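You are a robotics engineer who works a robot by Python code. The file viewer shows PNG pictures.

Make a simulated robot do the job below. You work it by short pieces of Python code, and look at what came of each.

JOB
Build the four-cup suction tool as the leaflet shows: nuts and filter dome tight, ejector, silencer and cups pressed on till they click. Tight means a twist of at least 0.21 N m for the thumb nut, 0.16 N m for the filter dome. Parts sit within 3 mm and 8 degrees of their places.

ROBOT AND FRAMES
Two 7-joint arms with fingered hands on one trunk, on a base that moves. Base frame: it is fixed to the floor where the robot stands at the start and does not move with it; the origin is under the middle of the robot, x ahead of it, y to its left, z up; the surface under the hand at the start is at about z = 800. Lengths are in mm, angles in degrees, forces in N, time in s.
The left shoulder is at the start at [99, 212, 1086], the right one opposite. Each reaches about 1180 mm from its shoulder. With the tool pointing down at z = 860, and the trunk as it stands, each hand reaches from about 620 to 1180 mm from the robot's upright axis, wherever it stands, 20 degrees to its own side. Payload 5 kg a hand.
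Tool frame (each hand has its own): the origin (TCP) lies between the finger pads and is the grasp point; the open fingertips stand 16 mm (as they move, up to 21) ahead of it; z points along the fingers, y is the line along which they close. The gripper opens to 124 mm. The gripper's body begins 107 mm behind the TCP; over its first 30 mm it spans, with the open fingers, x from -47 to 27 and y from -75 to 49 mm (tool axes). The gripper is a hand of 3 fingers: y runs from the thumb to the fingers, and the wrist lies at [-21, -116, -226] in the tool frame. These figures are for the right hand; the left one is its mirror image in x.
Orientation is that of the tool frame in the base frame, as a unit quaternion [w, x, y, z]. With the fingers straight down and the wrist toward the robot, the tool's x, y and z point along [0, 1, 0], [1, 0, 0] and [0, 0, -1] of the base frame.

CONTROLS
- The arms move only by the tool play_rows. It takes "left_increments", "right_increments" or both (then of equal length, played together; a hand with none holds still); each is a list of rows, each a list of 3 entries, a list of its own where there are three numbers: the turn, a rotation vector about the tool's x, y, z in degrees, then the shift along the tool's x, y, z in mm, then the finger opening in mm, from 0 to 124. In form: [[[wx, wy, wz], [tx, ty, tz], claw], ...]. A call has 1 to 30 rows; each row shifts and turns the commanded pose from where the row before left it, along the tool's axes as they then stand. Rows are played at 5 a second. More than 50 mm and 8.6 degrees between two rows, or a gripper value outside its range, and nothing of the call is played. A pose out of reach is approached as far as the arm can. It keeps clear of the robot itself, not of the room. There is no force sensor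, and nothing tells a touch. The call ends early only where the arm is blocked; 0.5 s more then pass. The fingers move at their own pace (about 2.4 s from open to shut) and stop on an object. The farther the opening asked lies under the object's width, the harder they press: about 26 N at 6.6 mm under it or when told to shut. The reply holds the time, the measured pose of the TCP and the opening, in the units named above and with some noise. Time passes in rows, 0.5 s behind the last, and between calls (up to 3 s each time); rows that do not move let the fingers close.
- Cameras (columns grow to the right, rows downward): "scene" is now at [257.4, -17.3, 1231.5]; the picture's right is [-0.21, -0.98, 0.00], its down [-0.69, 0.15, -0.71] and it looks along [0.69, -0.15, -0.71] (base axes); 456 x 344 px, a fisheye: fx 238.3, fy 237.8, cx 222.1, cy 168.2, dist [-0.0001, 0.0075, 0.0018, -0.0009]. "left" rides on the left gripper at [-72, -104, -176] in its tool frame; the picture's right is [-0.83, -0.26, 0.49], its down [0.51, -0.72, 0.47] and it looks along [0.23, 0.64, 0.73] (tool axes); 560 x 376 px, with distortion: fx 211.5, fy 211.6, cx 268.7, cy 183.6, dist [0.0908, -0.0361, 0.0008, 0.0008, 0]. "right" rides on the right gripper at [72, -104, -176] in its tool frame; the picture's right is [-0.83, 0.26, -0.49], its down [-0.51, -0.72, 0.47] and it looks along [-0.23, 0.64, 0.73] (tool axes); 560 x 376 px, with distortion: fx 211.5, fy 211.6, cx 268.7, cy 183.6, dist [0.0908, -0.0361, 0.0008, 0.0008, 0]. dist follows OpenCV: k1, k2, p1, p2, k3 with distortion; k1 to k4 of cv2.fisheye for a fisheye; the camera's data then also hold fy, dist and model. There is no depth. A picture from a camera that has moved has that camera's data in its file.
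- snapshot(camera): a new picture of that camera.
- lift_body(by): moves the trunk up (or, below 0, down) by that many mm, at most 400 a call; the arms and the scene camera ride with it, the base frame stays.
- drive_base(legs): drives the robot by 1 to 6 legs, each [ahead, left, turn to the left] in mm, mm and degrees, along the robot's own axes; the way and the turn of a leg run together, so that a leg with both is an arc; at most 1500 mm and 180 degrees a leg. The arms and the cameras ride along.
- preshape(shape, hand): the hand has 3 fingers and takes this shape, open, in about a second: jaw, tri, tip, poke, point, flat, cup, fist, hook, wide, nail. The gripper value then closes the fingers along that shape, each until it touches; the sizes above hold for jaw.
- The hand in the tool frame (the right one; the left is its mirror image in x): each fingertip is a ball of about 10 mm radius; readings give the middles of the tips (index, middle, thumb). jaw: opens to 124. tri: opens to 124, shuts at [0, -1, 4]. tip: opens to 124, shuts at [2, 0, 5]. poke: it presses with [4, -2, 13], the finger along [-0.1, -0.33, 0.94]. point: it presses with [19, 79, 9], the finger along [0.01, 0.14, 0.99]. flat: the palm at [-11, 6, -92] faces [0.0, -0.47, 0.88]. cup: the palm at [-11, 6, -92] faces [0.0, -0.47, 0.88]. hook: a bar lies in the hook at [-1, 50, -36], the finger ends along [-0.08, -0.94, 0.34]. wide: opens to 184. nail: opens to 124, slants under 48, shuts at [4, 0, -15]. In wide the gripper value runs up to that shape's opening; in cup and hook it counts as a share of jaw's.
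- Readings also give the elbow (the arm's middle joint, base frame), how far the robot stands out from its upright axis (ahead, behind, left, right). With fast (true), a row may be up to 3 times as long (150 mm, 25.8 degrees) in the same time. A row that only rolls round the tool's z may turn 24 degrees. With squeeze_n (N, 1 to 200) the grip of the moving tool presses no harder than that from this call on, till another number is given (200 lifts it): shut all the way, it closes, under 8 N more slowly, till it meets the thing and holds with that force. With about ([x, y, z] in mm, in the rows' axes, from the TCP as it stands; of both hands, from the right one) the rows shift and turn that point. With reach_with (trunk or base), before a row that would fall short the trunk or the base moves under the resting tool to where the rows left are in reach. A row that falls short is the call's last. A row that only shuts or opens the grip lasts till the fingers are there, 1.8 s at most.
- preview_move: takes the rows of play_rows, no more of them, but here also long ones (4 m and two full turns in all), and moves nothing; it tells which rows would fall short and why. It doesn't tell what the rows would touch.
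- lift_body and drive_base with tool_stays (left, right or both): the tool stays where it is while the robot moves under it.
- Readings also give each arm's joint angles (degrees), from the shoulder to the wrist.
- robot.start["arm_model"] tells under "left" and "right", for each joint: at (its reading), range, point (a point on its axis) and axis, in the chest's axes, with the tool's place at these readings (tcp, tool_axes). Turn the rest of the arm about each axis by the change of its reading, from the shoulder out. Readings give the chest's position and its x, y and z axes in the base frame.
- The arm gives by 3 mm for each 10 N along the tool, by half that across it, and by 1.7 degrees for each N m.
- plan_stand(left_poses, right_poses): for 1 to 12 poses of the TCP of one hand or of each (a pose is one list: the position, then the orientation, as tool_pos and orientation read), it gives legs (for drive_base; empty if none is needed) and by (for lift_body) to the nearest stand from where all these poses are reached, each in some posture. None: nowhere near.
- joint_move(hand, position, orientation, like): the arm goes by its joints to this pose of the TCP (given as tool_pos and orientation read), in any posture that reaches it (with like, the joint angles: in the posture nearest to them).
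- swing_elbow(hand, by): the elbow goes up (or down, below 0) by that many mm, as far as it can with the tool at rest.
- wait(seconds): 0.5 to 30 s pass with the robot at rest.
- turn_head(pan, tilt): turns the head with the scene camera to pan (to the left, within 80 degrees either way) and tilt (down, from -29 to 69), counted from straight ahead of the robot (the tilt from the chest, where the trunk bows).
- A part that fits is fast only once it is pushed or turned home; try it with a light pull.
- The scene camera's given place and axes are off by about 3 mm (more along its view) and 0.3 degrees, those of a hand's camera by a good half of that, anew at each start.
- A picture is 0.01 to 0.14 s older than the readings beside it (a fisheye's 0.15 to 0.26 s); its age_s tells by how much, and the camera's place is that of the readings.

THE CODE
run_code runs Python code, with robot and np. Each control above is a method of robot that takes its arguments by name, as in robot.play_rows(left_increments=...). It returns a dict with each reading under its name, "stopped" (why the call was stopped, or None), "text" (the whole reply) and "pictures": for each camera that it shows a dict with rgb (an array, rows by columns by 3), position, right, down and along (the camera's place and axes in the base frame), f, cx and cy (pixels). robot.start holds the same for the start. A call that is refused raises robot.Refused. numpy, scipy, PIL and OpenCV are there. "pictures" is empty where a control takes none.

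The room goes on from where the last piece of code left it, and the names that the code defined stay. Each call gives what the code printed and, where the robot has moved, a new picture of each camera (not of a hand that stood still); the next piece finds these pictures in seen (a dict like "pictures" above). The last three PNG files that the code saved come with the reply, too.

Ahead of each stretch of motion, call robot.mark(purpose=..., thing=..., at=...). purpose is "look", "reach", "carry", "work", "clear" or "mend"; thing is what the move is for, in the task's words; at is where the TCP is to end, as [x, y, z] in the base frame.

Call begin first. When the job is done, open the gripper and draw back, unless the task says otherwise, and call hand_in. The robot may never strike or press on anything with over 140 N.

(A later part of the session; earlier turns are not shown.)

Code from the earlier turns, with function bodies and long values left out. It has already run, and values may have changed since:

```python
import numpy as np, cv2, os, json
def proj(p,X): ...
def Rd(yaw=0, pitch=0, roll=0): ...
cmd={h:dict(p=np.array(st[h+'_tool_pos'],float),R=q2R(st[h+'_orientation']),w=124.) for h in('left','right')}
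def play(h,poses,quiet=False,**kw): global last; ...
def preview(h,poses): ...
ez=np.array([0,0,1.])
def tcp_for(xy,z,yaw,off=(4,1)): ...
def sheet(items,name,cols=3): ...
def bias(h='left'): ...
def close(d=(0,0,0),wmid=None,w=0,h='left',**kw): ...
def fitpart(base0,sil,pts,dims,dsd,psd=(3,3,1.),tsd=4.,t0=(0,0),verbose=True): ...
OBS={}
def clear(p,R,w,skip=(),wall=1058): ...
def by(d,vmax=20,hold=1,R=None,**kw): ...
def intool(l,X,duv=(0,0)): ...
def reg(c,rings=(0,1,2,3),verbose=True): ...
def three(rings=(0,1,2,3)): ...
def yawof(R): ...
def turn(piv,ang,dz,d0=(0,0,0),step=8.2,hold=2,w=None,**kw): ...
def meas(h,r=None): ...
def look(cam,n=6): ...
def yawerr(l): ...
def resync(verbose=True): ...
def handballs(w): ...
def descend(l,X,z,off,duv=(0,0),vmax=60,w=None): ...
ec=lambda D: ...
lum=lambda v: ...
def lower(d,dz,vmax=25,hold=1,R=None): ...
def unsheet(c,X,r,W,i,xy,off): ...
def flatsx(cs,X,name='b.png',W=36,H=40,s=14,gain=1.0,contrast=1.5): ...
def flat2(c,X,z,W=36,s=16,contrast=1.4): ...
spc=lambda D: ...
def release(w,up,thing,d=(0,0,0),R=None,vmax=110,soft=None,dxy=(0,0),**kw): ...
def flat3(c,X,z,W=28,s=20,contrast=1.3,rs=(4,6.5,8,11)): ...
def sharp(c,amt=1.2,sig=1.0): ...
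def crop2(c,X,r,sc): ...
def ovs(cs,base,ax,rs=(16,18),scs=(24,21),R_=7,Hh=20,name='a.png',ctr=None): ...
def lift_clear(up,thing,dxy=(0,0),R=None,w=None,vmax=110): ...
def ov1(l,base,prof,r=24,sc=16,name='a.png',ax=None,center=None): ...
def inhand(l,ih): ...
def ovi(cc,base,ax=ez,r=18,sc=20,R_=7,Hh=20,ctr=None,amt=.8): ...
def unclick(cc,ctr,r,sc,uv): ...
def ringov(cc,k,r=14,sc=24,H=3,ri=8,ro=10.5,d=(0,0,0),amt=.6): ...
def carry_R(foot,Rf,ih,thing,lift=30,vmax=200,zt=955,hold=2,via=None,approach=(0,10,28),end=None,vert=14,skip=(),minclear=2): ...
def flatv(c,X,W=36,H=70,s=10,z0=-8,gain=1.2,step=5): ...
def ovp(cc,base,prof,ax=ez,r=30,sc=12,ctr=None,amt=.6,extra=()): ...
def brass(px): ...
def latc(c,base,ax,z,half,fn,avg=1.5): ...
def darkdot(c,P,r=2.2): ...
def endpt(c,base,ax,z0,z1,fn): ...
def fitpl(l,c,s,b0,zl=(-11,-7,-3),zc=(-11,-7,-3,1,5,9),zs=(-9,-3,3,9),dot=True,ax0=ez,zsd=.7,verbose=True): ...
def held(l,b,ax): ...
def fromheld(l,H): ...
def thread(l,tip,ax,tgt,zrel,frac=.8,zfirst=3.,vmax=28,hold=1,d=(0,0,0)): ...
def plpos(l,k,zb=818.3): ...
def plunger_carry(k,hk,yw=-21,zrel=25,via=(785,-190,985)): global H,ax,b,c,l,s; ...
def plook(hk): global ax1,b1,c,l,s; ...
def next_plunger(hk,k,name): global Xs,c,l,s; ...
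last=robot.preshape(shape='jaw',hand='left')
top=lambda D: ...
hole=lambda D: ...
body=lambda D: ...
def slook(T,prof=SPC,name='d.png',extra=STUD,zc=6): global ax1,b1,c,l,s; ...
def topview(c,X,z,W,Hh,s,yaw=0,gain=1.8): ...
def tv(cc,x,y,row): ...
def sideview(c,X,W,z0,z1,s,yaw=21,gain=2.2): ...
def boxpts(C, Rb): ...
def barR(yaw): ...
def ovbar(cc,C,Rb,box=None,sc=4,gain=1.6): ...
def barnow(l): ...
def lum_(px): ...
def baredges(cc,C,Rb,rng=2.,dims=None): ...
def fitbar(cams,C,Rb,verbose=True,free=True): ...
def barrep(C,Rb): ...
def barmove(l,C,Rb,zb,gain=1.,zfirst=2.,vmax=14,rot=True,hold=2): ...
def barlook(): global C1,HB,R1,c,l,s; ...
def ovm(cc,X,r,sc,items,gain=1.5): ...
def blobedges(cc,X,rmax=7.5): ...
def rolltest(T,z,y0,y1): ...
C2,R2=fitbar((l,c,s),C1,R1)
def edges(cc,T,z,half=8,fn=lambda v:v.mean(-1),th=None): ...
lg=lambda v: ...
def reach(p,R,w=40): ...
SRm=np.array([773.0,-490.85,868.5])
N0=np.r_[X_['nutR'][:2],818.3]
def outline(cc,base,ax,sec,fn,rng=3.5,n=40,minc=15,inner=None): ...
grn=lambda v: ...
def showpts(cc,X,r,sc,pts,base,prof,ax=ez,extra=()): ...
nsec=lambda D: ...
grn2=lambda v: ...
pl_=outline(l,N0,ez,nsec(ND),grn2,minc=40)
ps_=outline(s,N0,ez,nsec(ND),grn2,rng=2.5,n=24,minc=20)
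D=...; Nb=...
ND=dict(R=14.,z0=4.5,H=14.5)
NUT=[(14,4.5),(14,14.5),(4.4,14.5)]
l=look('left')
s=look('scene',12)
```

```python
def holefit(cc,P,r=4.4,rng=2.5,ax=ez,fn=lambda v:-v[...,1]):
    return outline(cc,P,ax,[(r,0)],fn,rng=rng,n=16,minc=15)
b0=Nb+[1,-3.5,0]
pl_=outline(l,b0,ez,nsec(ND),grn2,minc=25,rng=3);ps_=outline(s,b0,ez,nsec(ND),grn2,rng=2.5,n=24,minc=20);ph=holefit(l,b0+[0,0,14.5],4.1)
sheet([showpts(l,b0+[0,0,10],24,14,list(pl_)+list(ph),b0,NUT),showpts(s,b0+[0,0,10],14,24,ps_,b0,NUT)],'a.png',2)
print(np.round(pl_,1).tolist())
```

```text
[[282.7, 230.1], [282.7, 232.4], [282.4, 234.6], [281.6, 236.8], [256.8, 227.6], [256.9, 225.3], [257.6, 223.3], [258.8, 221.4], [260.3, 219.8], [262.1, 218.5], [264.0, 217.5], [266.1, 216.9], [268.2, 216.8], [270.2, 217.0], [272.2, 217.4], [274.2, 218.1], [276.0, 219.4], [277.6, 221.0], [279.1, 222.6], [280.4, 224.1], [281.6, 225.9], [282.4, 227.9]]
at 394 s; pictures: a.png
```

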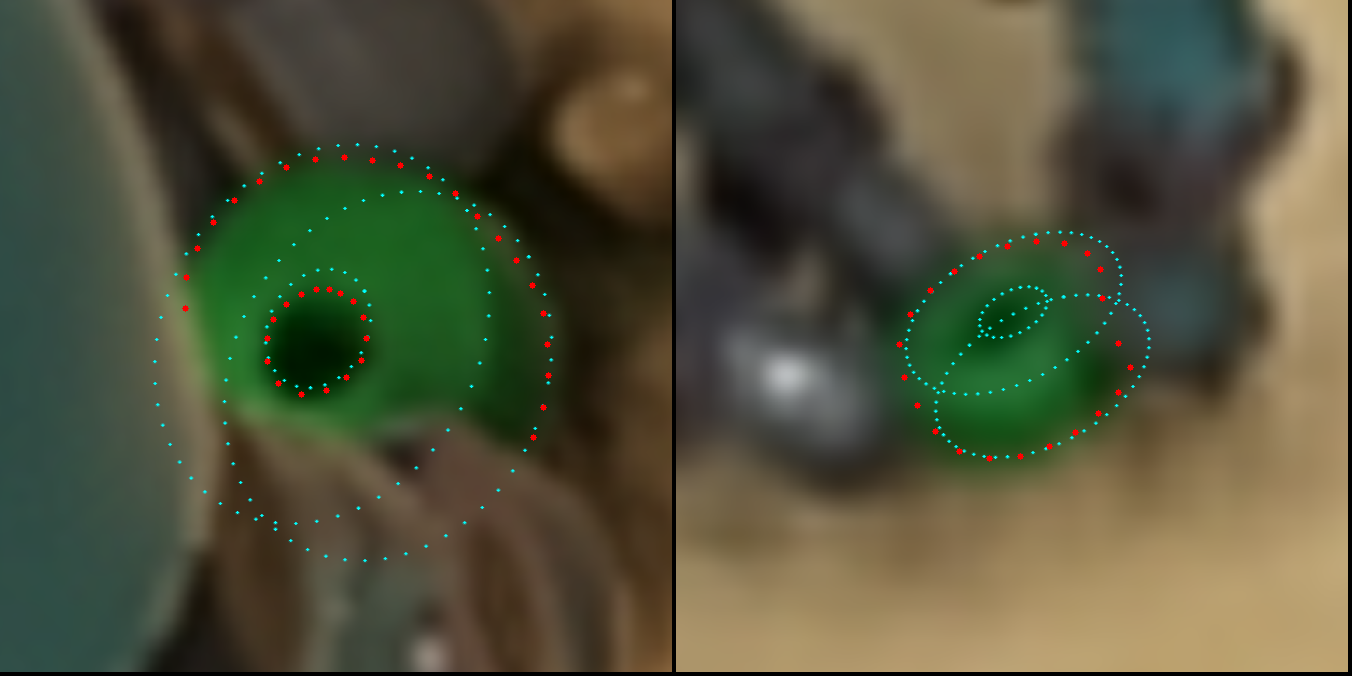

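```python
def nutfit(cams,b0,ax0=ez,psd=(3,3,1),tsd=3.,rng=3,name='a.png',extra=(),usehole=True,skipS=False):
    sil=[];ims=[];t0=np.degrees(ax0[:2])
    for cc in cams:
        sc=cc['cam']=='scene'
        p=outline(cc,b0,ax0,nsec(ND),grn2 if cc['cam']!='right' else grn2,minc=20,rng=2.5 if sc else rng,n=24 if sc else 40)
        if cc['cam']=='left' and len(p): p=p[(p[:,0]>258)&(p[:,1]<238+(p[:,0]-281)*2)]
        pts=list(p)
        if len(p): sil.append((cc,nsec,p))
        if usehole and not sc:
            ph=holefit(cc,b0+ax0*14.5,4.1,ax=ax0)
            if len(ph)>8: sil.append((cc,lambda D:[(D['r'],D['H'])],ph));pts+=list(ph)
        ims.append((cc,pts))
    b,ax,D=fitpart(b0,sil,[],dict(ND,r=4.0),{'R':.3,'z0':.3,'H':.2,'r':.5},psd=psd,tsd=tsd,t0=t0,verbose=False)
    sheet([showpts(cc,b+ax*10,*( (14,22) if cc['cam']=='scene' else (26,12)),pts,b,NUT+[(6,0)],ax,extra=extra) for cc,pts in ims],name,3)
    print('nut base',np.round(b,2).tolist(),'tilt',np.round(np.degrees(ax[:2]),1).tolist(),{k:round(float(v),1) for k,v in D.items()})
    return b,ax
b1,ax1=nutfit((l,s),b0,psd=(3,3,.4),tsd=2);H=held(l,b1,ax1);print(H)
del OBS['nutR']
robot.mark(purpose='carry',thing='green thumb nut',at=[773,-491,925])
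by((0,0,26),vmax=40,hold=0)
l=look('left');s=look('scene',12)
b1,ax1=fromheld(l,H);print(b1,last['left_width'],last['left_fingertips'])
b1,ax1=nutfit((l,s),b1,ax1);print(held(l,b1,ax1))
```

```text
nut base [745.32, 8.92, 818.07] tilt [1.9, -2.7] {'R': 14.1, 'z0': 4.6, 'H': 14.4, 'r': 4.0}
(array([ 3.3, -1. , 17.9]), array([-0., -0., -1.]))
t=395.5 rows 6 pos [749.   10.2 862.4] read-cmd [ 0.1 -0.3  0.1] rot [0.0, 0.0, -0.1] w 18.6 None J [146, 38, -116, 103, 78, -102, 140]
[744.3   9.9 844.5] 18.6 [[-8.2, 17.4, 4.5], [14.5, 17.7, 5.4], [-0.7, -21.9, 4.5]]
nut base [744.13, 10.7, 843.26] tilt [0.0, -2.6] {'R': 14.0, 'z0': 4.5, 'H': 14.5, 'r': 3.8}
(array([ 3.7, -0.2, 19.2]), array([-0., -0., -1.]))
at 396 s; pictures: scene, left, a.png
```

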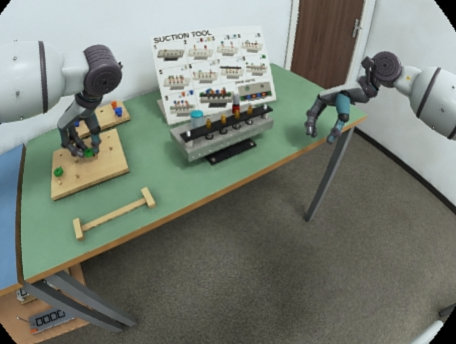

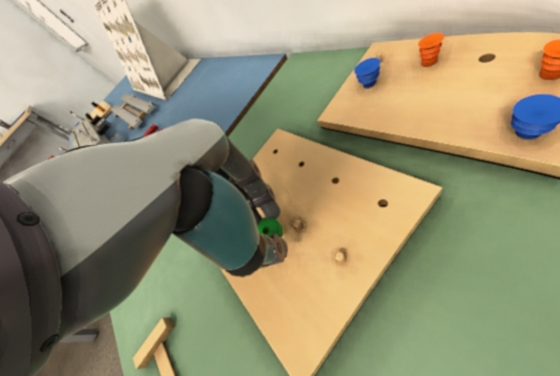

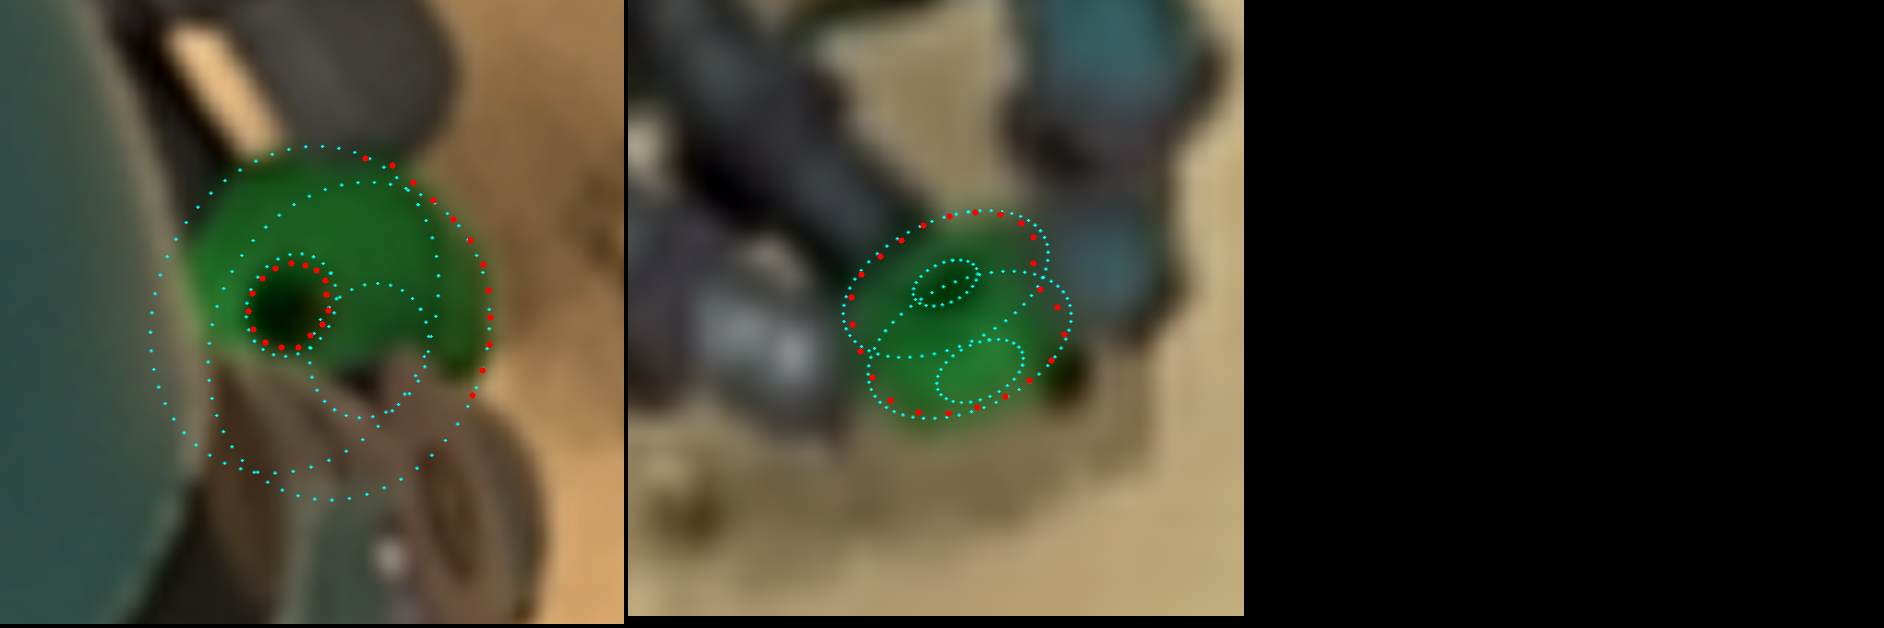

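```python
H=held(l,b1,ax1)
foot=SRm+[0,0,41.6+7]
carry_R(foot,Rd(42),H[0],'green thumb nut',lift=8,via=(745,-170,962),zt=966,approach=(-4,14,22),vert=10,end=899.2,skip=())
l,c,s=three(())
b1,ax1=fromheld(l,H);print('rigid',b1-SRm,np.degrees(ax1[:2]),last['left_width'],last['left_fingertips'])
STUD2=[(4.1,30.7),(4.1,41.6)]
b1,ax1=nutfit((l,c,s),b1,ax1,extra=[(SRm,STUD2)]);print(b1-SRm,held(l,b1,ax1))
```

```text
path clearance (17.3, 'sR', [777.0, -494.0, 936.0])
t=399.7 rows 20 pos [ 776.9 -492.7  935.2] read-cmd [ 0.3  1.1 -1. ] rot [0.1, -0.05, -0.01] w 17.1 None J [138, -9, -96, 69, 71, -104, 115]
tcp [776.82, -492.86, 935.0] tcp-cmd [ 0.2  0.9 -1.3]
rigid [ 1.3  0.7 47.4] [-1.7 -2.4] 17.1 [[-9.3, 16.9, 4.6], [16.3, 18.1, 5.8], [0.4, -22.4, 4.1]]
nut base [773.53, -490.64, 915.87] tilt [0.5, -0.1] {'R': 14.4, 'z0': 4.5, 'H': 14.5, 'r': 4.1}
[ 0.5  0.2 47.4] (array([ 3.8, -1.1, 19.1]), array([-0.,  0., -1.]))
at 400 s; pictures: scene, left, a.png
```

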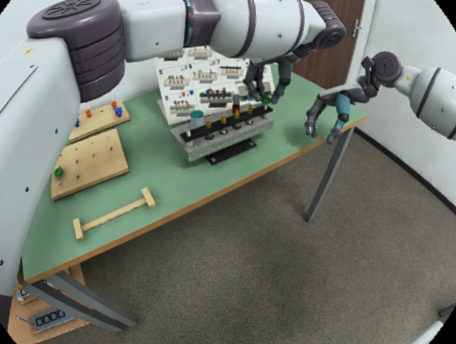

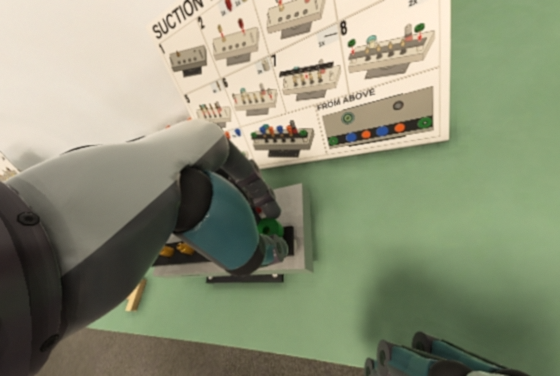

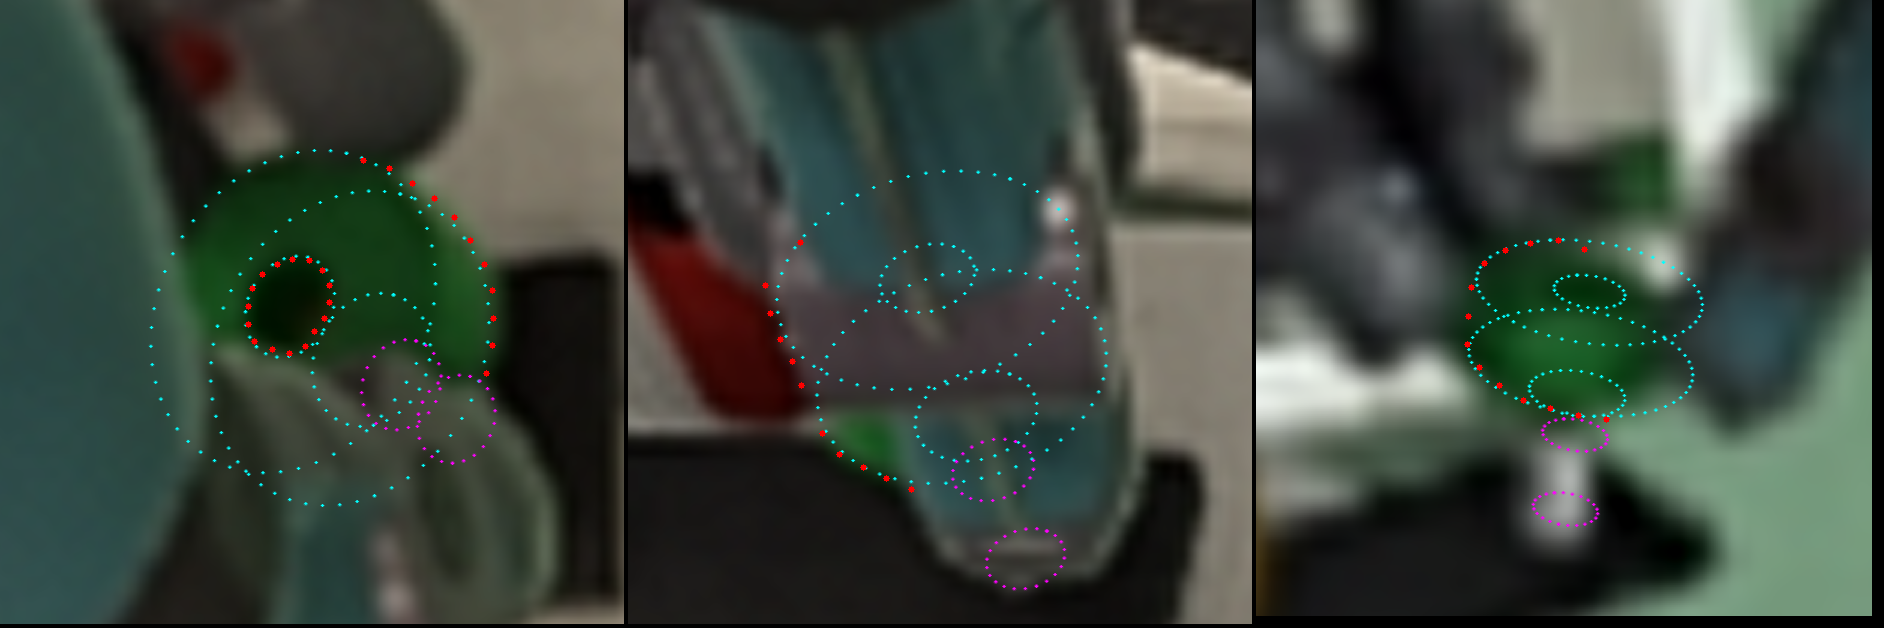

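```python
H=held(l,b1,ax1)
def nlook(T,fit=True,**kw):
    global l,c,s,b1,ax1
    l,c,s=three(());b1,ax1=fromheld(l,H);print('rigid',np.round(b1-T,2).tolist(),'tilt',np.degrees(ax1[:2]),'yawerr',yawerr(l),last['left_width'],last['left_fingertips'])
    sheet([ovp(l,b1,NUT,ax1,r=27,sc=11,extra=[(T,STUD2)]),ovp(c,b1,NUT+[(6,0)],ax1,r=30,sc=10,ctr=b1+[0,0,4],extra=[(T,STUD2)]),ovp(s,b1,NUT,ax1,r=16,sc=19,ctr=b1+[0,0,2],extra=[(T,STUD2)])],'a.png',3)
by((-0.3,-0.1,-8.3),vmax=14,hold=1)
nlook(SRm)
```

```text
t=401.3 rows 6 pos [ 776.9 -493.6  928.2] read-cmd [0.6 0.3 0.3] rot [0.1, -0.05, -0.01] w 17.2 None J [137, -9, -96, 69, 70, -104, 115]
tcp [780.25, -489.93, 919.68] tcp-cmd [ 3.9  3.9 -8.3]
rigid [3.89, 3.42, 32.1] tilt [ 0.6 -1.1] yawerr 0.07 17.2 [[-9.3, 16.9, 4.6], [16.3, 18.1, 5.8], [0.4, -22.4, 4.1]]
at 401 s; pictures: scene, left, a.png
```

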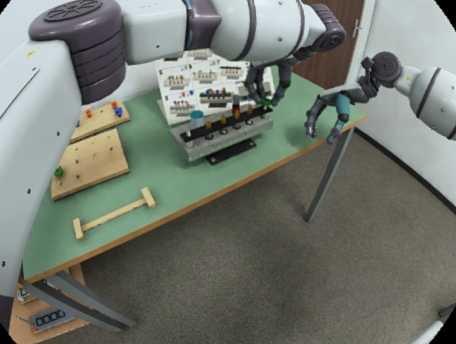

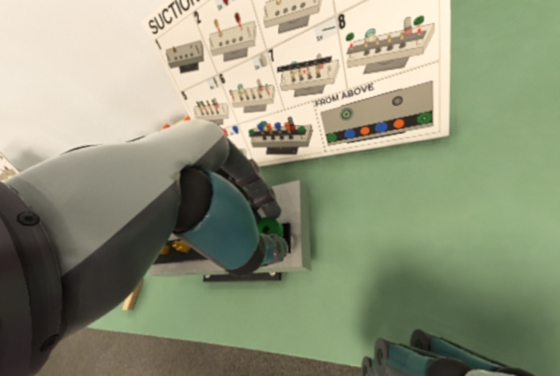

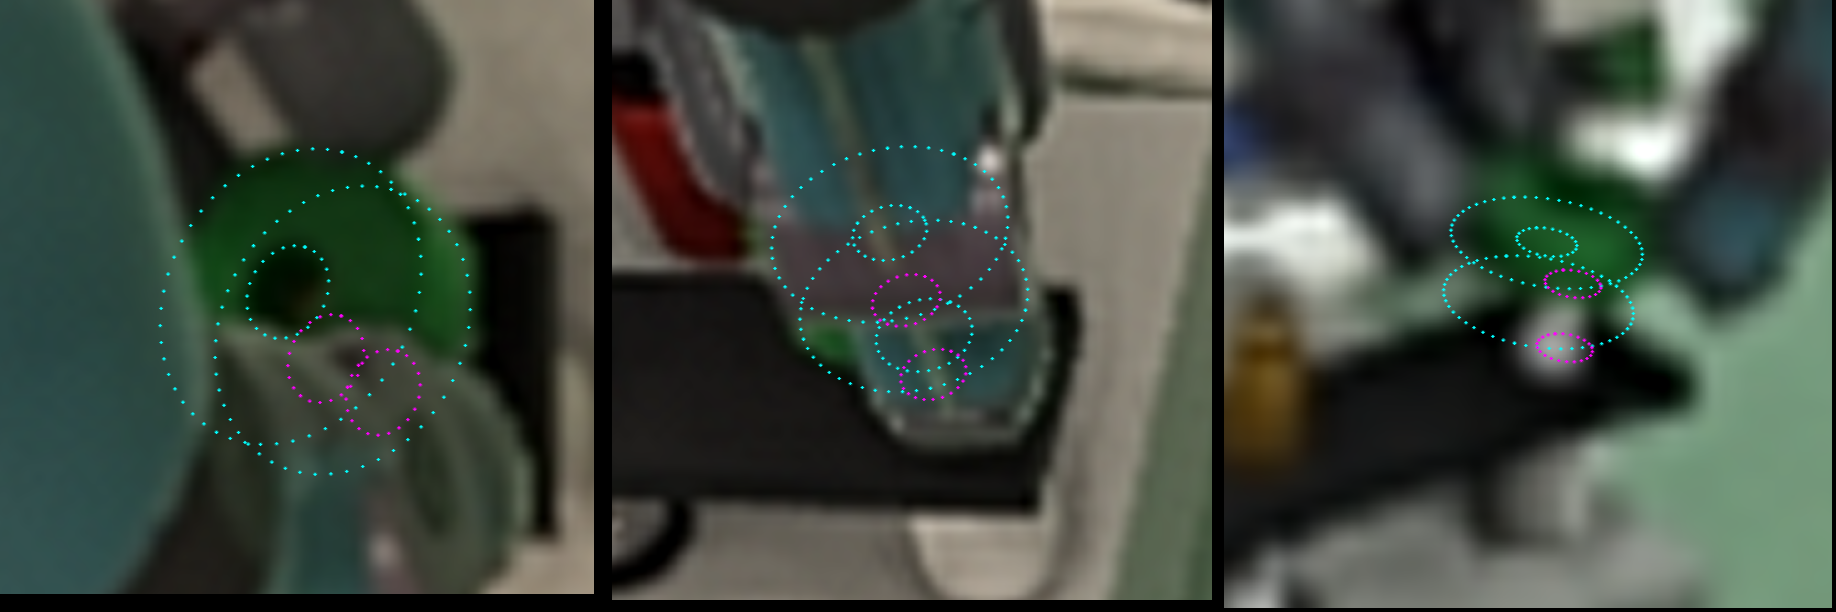

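```python
def three2():
    l=look('left');c=reg(look('right',12),(),False);s=reg(look('scene',12),(),False)
    print('tcp',np.round(l['tp'][0],2).tolist(),'tcp-cmd',l['tp'][0]-cmd['left']['p']);return l,c,s
def nlook(T,**kw):
    global l,c,s,b1,ax1
    l,c,s=three2();b1,ax1=fromheld(l,H);print('rigid',np.round(b1-T,2).tolist(),'tilt',np.degrees(ax1[:2]),'yawerr',yawerr(l),last['left_width'],last['left_fingertips'])
    sheet([ovp(l,b1,NUT,ax1,r=27,sc=11,extra=[(T,STUD2)]),ovp(c,b1,NUT+[(6,0)],ax1,r=30,sc=10,ctr=b1+[0,0,4],extra=[(T,STUD2)]),ovp(s,b1,NUT,ax1,r=16,sc=19,ctr=b1+[0,0,2],extra=[(T,STUD2)])],'a.png',3)
nlook(SRm)
sheet([ovbar(l,C2,R2,sc=6,box=(140,170,330,300)),ovbar(c,C2,R2,sc=5)],'b.png',1)
```

```text
tcp [776.69, -492.82, 927.74] tcp-cmd [ 0.4  1.  -0.2]
rigid [0.36, 0.11, 40.11] tilt [0.6 0.2] yawerr -0.0 17.2 [[-9.3, 16.9, 4.6], [16.3, 18.1, 5.8], [0.4, -22.4, 4.1]]
at 401 s; pictures: a.png, b.png
```

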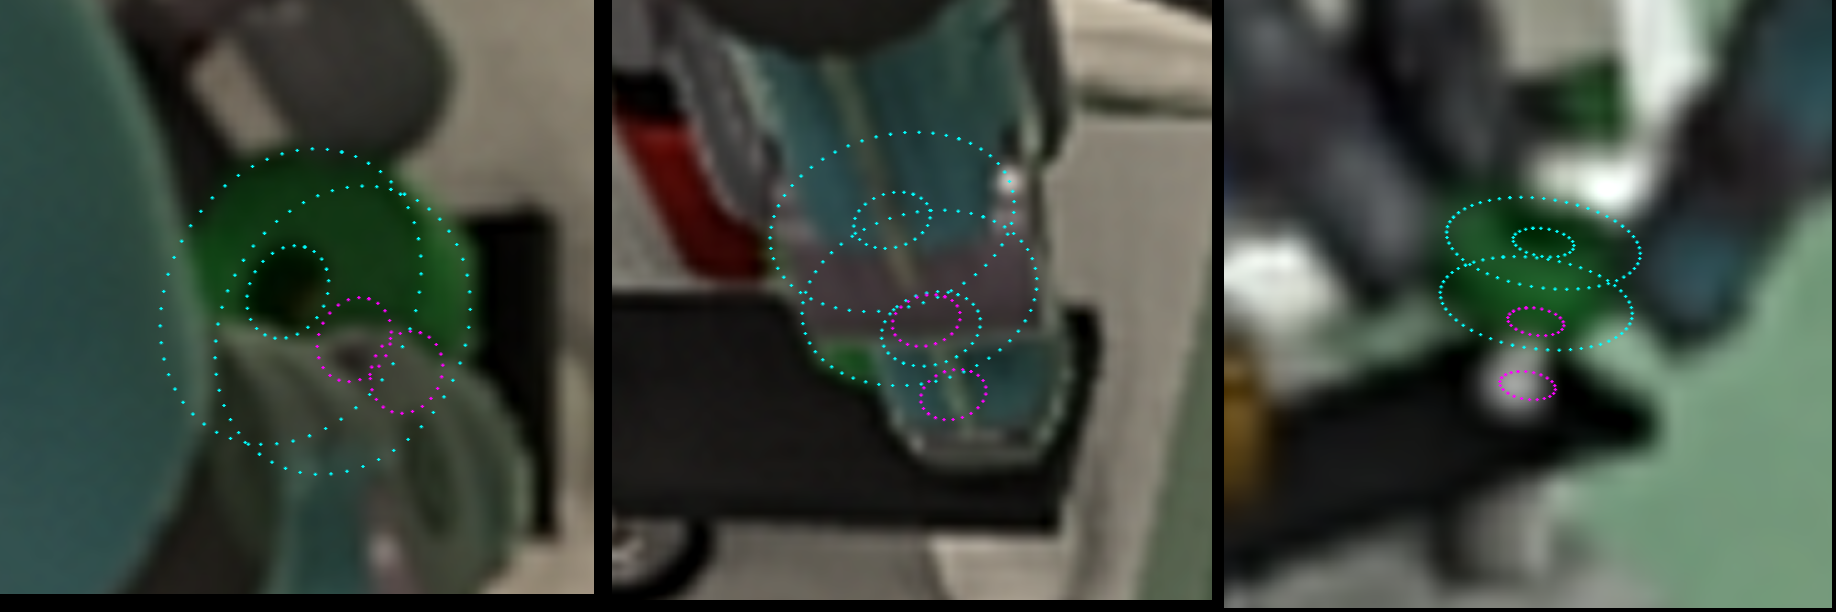

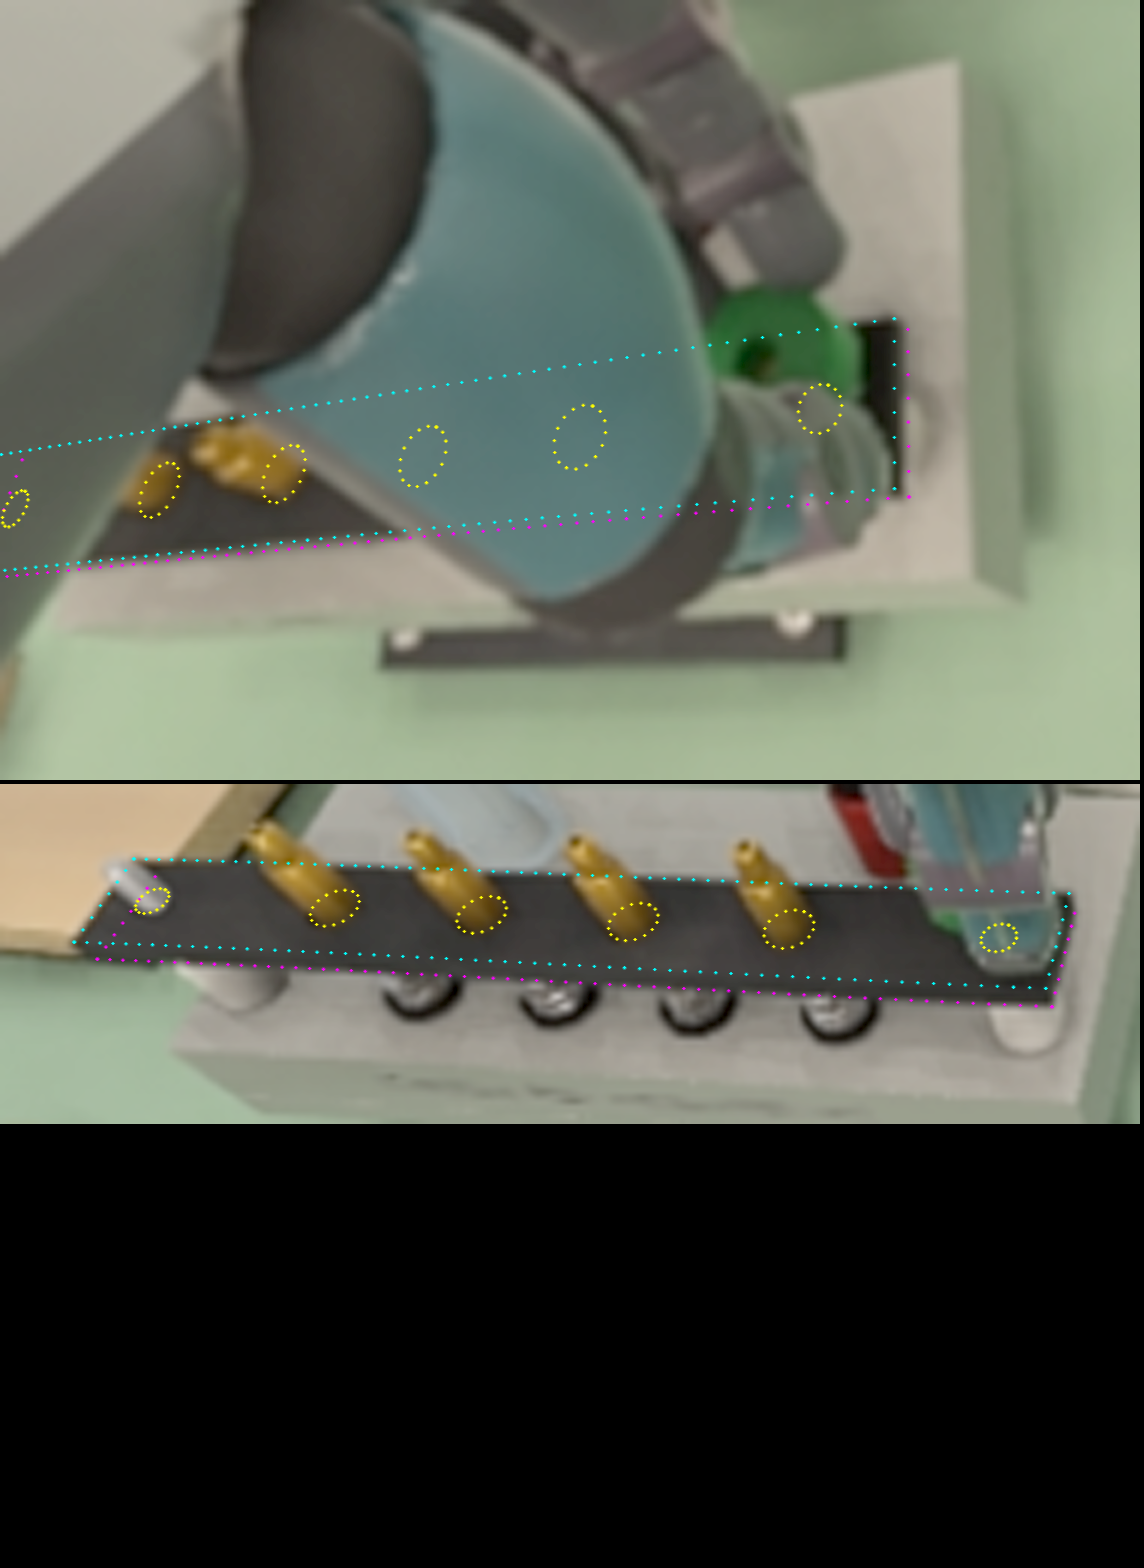

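```python
by((0,0,-4),vmax=10,hold=1)
nlook(SRm)
```

```text
t=402.4 rows 5 pos [ 776.9 -494.5  924.2] read-cmd [ 0.6 -0.6  0.3] rot [0.1, -0.05, -0.01] w 17.3 None J [137, -9, -97, 69, 70, -104, 116]
tcp [775.96, -493.71, 924.31] tcp-cmd [-0.4  0.1  0.4]
rigid [-0.38, -0.78, 36.68] tilt [0.6 0.2] yawerr 0.01 17.3 [[-7.9, 16.7, 5.5], [15.0, 18.4, 5.5], [0.4, -22.4, 4.1]]
at 402 s; pictures: scene, left, a.png
```

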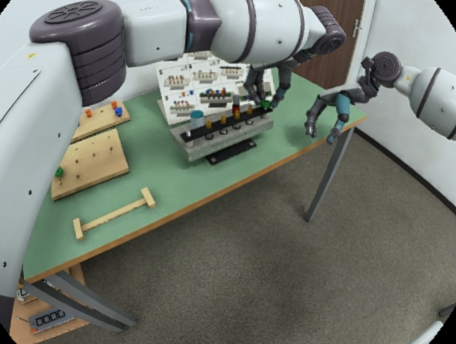

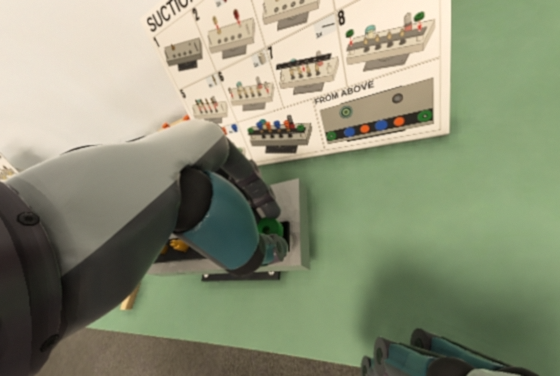

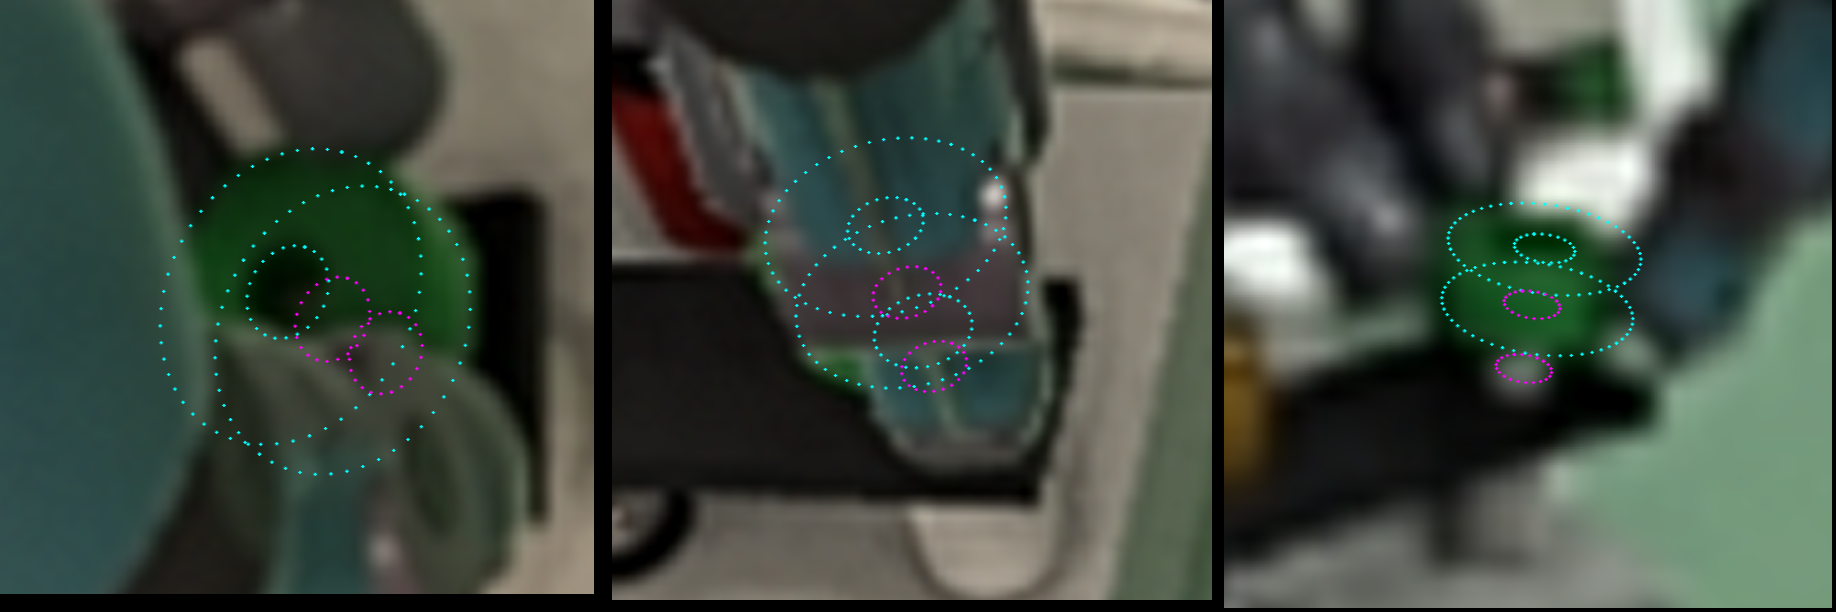

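```python
by((0.1,0.2,-3),vmax=10,hold=1)
nlook(SRm)
```

```text
t=403.5 rows 5 pos [ 776.  -493.2  922.9] read-cmd [-0.4  0.5  2. ] rot [0.06, -0.15, -0.01] w 17.5 None J [137, -9, -97, 69, 70, -104, 116]
tcp [775.51, -493.29, 923.41] tcp-cmd [-0.9  0.3  2.5]
rigid [-0.8, -0.37, 35.77] tilt [0.5 0.2] yawerr -0.02 17.5 [[-7.9, 16.7, 5.5], [15.0, 18.4, 5.5], [0.4, -22.4, 4.1]]
at 404 s; pictures: scene, a.png
```

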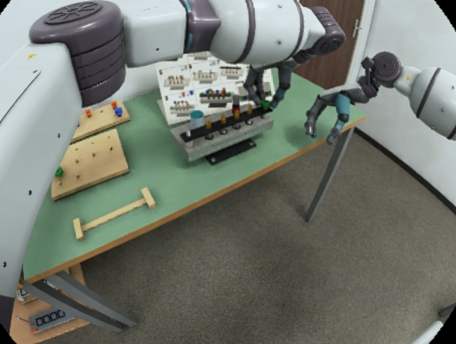

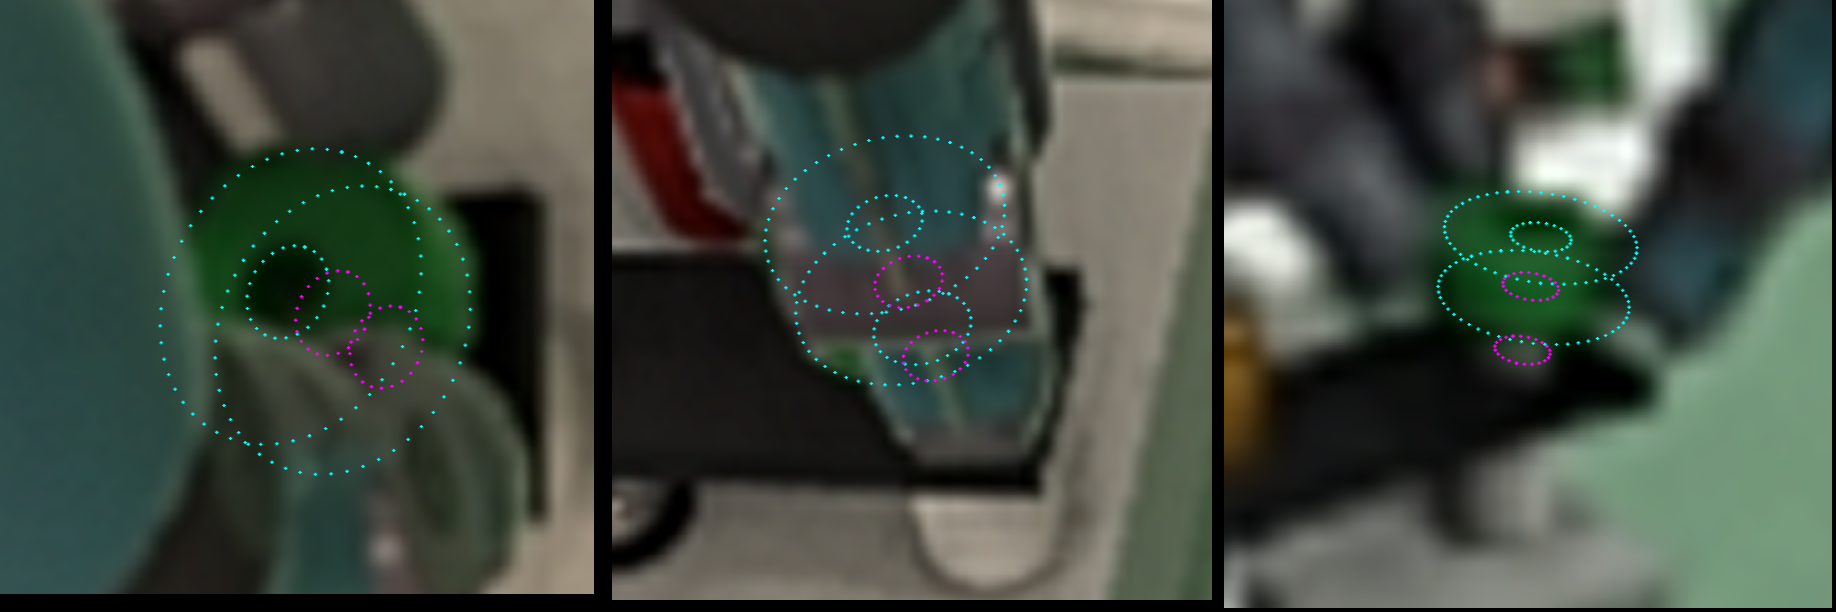

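```python
robot.mark(purpose='work',thing='green thumb nut',at=[773,-491,919])
piv=cmd['left']['p']+cmd['left']['R']@np.array([3.6,-0.8,0]);print(piv-SRm)
print([(y,)+clear(tcp_for(SRm,920,y,(3.6,-.8)),Rd(y),20,skip=('sR','spR')) for y in range(40,-151,-20)])
turn(piv,-188,-0.3,hold=1)
nlook(SRm)
```

```text
[ 0.4 -0.6 52.5]
[(40, 21.3, 'ejB'), (20, 29.0, 'ejB'), (0, 39.5, 'h4'), (-20, 32.5, 'h4t'), (-40, 24.0, 'h4t'), (-60, 17.4, 'h4t'), (-80, 15.4, 'h4t'), (-100, 18.8, 'h4t'), (-120, 25.9, 'h4t'), (-140, 32.6, 'h4')]
t=408.7 yaw -146.0 pos [ 769.8 -488.3  921.7] read-cmd [-1.   0.7  1.1] rot [-0.26, 0.01, -0.05] w 17.2 [[-8.2, 16.2, 4.9], [15.1, 16.4, 4.6], [-1.6, -21.8, 4.1]] None J [128, -12, -83, 34, 123, -101, -96]
tcp [769.68, -488.45, 922.38] tcp-cmd [-1.1  0.5  1.7]
rigid [-0.29, -0.19, 34.75] tilt [-0.6  0.1] yawerr -0.02 17.2 [[-8.2, 16.2, 4.9], [15.1, 16.4, 4.6], [-1.6, -21.8, 4.1]]
at 409 s; pictures: scene, left, a.png
```

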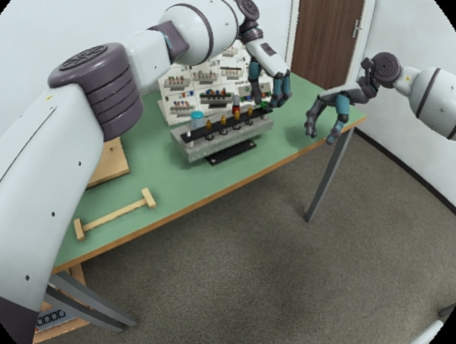

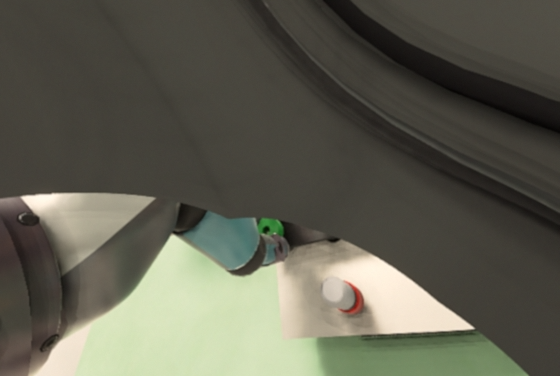

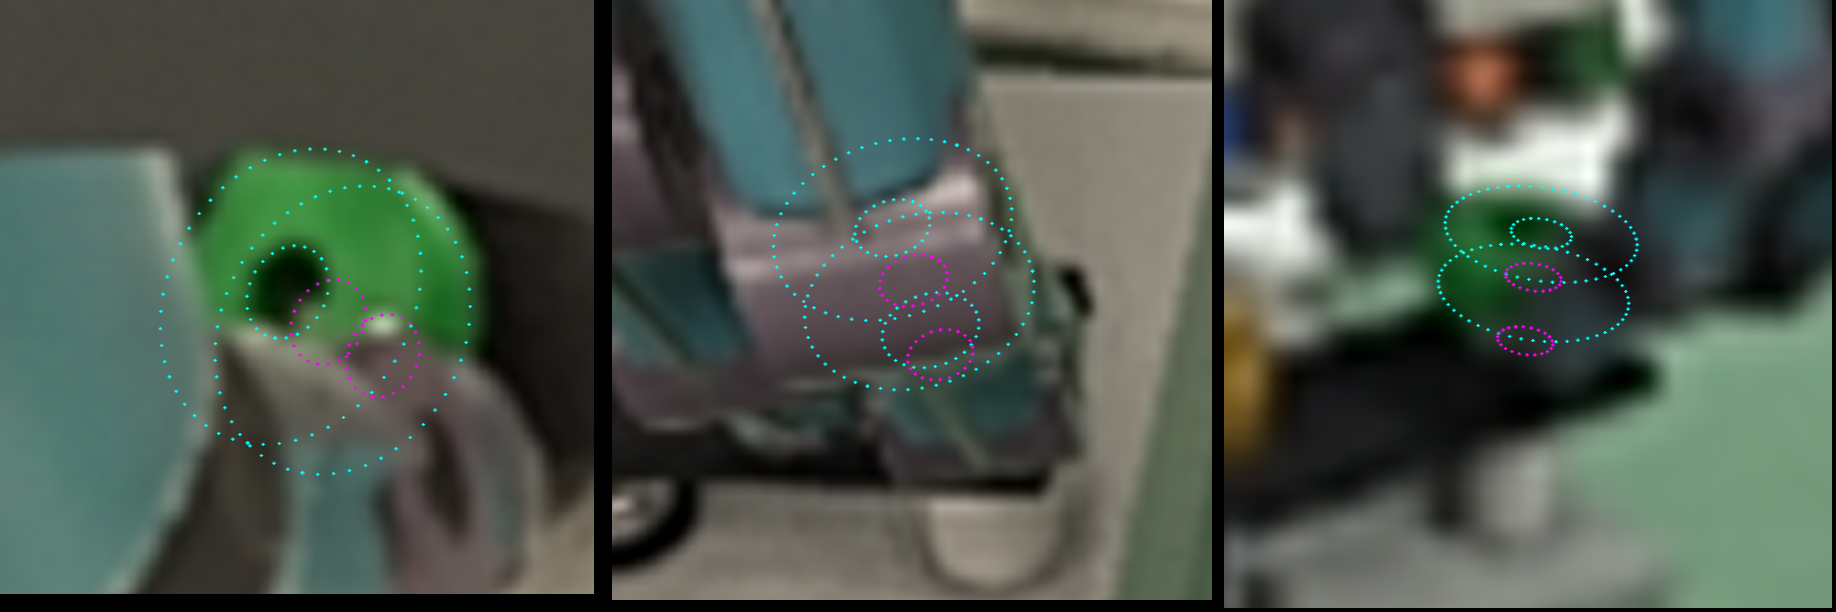

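```python
NOFF=np.array([3.6,-0.6,0]);FB=np.array([0.3,0.9,-0.4])
def rollback(T,z,yaw,wopen=37,wend=33,unload=1.2,step=21.,fb=None):
    p=cmd['left']['p'];R=cmd['left']['R'];y0=yawof(R)
    if y0>yaw: y0-=360
    fb=FB if fb is None else fb
    p1=np.r_[T[:2],z]-fb*[.3,.3,1];ang=yaw-y0;n=int(np.ceil(ang/step))+1;wt=np.ones(n);wt[0]=wt[-1]=.5;ts=np.cumsum(wt)/wt.sum()
    R2=Rd(yaw);p2=np.r_[T[:2],z]-R2@NOFF-fb
    poses=[(p+[0,0,unload],R,cmd['left']['w']),(p+[0,0,unload],R,wopen),(p1,Rd(y0),wopen)]+[(p1,Rd(y0+ang*t),wopen) for t in ts]+[(p2,R2,wend)]
    if unload==0: poses=poses[1:]
    t=preview('left',poses);assert 'every row is in reach' in t,t
    r=play('left',poses,quiet=True);resync()
    pp,RR=meas('left');print(f"t={r['time']} back, yaw",round(yawof(RR),1),'read-cmd',bias(),r['stopped'],'J',np.round(r['left_joint angles']).astype(int).tolist())
    if 'out of reach' in r['text'] or r['stopped']: print(r['text']);raise RuntimeError('short')
    return r
print([(y,)+clear(np.r_[SRm[:2],919],Rd(y),37,skip=('sR','spR')) for y in range(40,-151,-20)])
rollback(SRm,919.3,42)
l,c,s=three2()
nb=SRm+[0,0,34.75]
print('stud in tool',l['tp'][1].T@(SRm-l['tp'][0]))
b1,ax1=nutfit((l,c,s),nb,psd=(.5,.5,2),tsd=1,extra=[(SRm,STUD2)]);print(b1-SRm)
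```

```text
[(40, 13.5, 'ejB'), (20, 22.7, 'ejB'), (0, 36.6, 'h4'), (-20, 26.8, 'h4'), (-40, 16.3, 'h4t'), (-60, 8.1, 'h4t'), (-80, 8.2, 'h4t'), (-100, 16.6, 'h4t'), (-120, 25.0, 'ejB'), (-140, 29.7, 'ejB')]
resync [-0.4 -0.6 -0.1] spread [[0.3, -0.1, 0.3], [-0.1, -0.1, 0.0], [-0.2, 0.2, -0.3]] rot [-0.27, 0.24, -0.05]
t=413.2 back, yaw 41.9 read-cmd [ 1.2  0.  -0.5] None J [136, -9, -96, 69, 70, -104, 116]
tcp [775.78, -494.19, 918.91] tcp-cmd [ 0.7  0.4 -0.7]
stud in tool [ 4.3  0.4 50.4]
nut base [773.32, -490.33, 903.37] tilt [1.4, -0.0] {'R': 14.5, 'z0': 4.5, 'H': 14.5, 'r': 4.1}
[ 0.3  0.5 34.9]
at 413 s; pictures: scene, left, a.png
```

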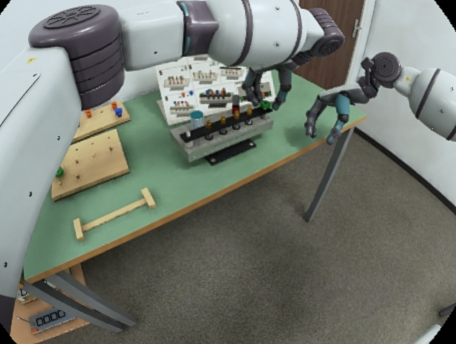

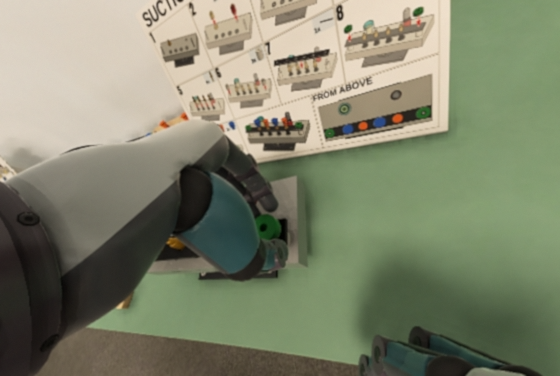

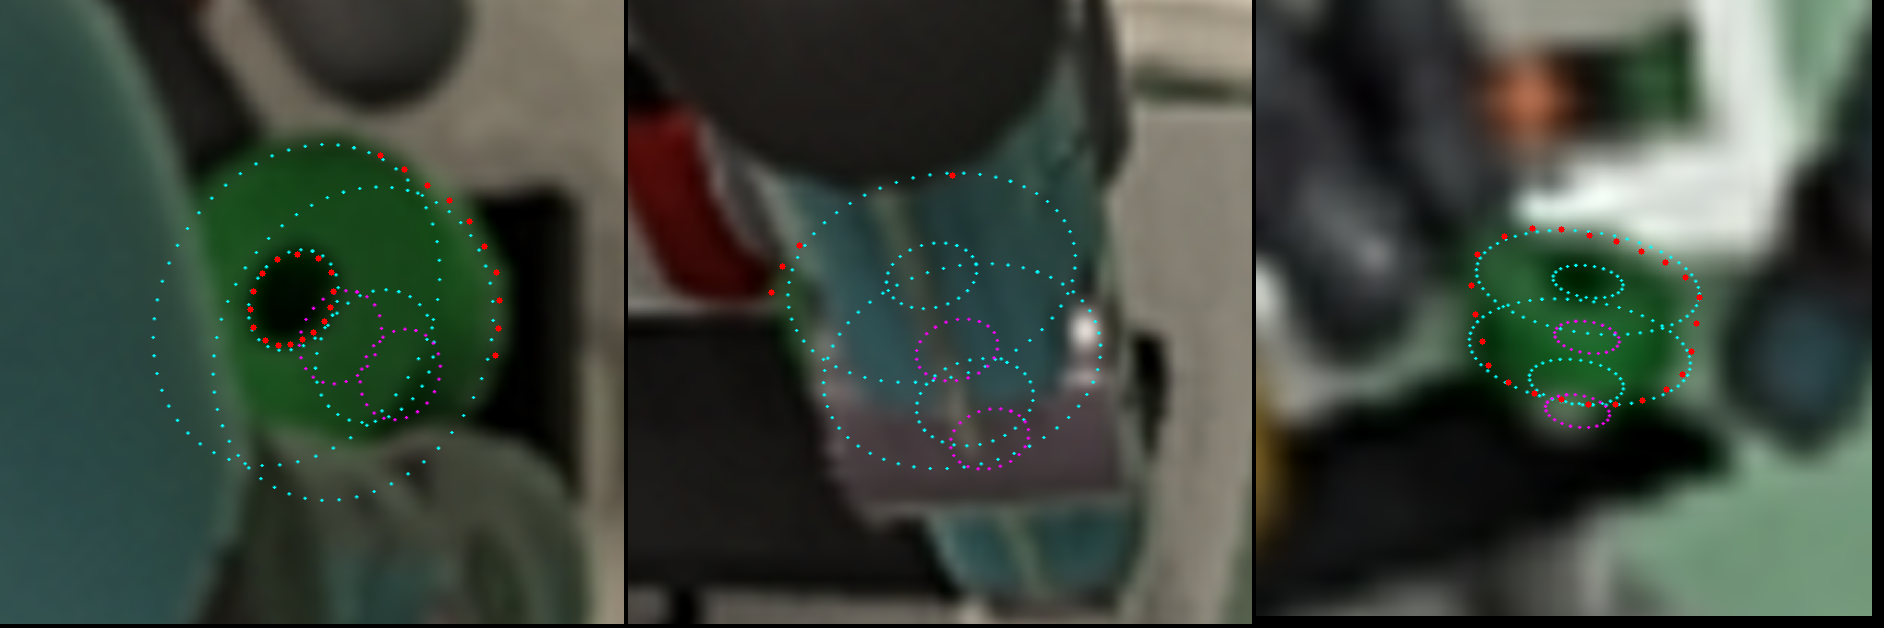

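```python
def stroke(ang,dz,sq=12,d=(0,0,0),hold=1):
    close(d=d,squeeze_n=sq)
    piv=cmd['left']['p']+cmd['left']['R']@NOFF
    turn(piv,ang,dz,hold=hold);return piv
def state(T):
    global l,c,s
    l,c,s=three2();print('stud in tool',l['tp'][1].T@(T-l['tp'][0]),'yawerr',yawerr(l),last['left_width'],last['left_fingertips'])
piv=stroke(-188,-0.9)
state(SRm)
nb=SRm+[0,0,33.9]
sheet([ovp(l,nb,NUT,r=27,sc=11),ovp(c,nb,NUT,r=30,sc=10),ovp(s,nb,NUT,r=16,sc=19)],'a.png',3)
```

```text
t=414.4 closed pos [ 776.3 -494.6  919.2] bias [ 1.2  0.  -0.4] w 17.7 tips [[-9.0, 17.8, 4.5], [16.0, 19.7, 6.2], [-1.8, -21.8, 3.6]] None
t=419.9 yaw -146.0 pos [ 770.9 -486.   919.1] read-cmd [1.1 3.7 0.4] rot [-0.3, 0.16, 0.21] w 18.5 [[-9.0, 17.8, 4.5], [15.2, 19.2, 5.3], [-2.1, -20.6, 2.9]] None J [128, -12, -83, 33, 122, -101, -96]
tcp [771.9, -487.06, 919.1] tcp-cmd [2.1 2.6 0.4]
stud in tool [ 3.6  1.  50.6] yawerr 0.15 18.5 [[-9.0, 17.8, 4.5], [15.2, 19.2, 5.3], [-2.1, -20.6, 2.9]]
at 420 s; pictures: scene, left, a.png
```

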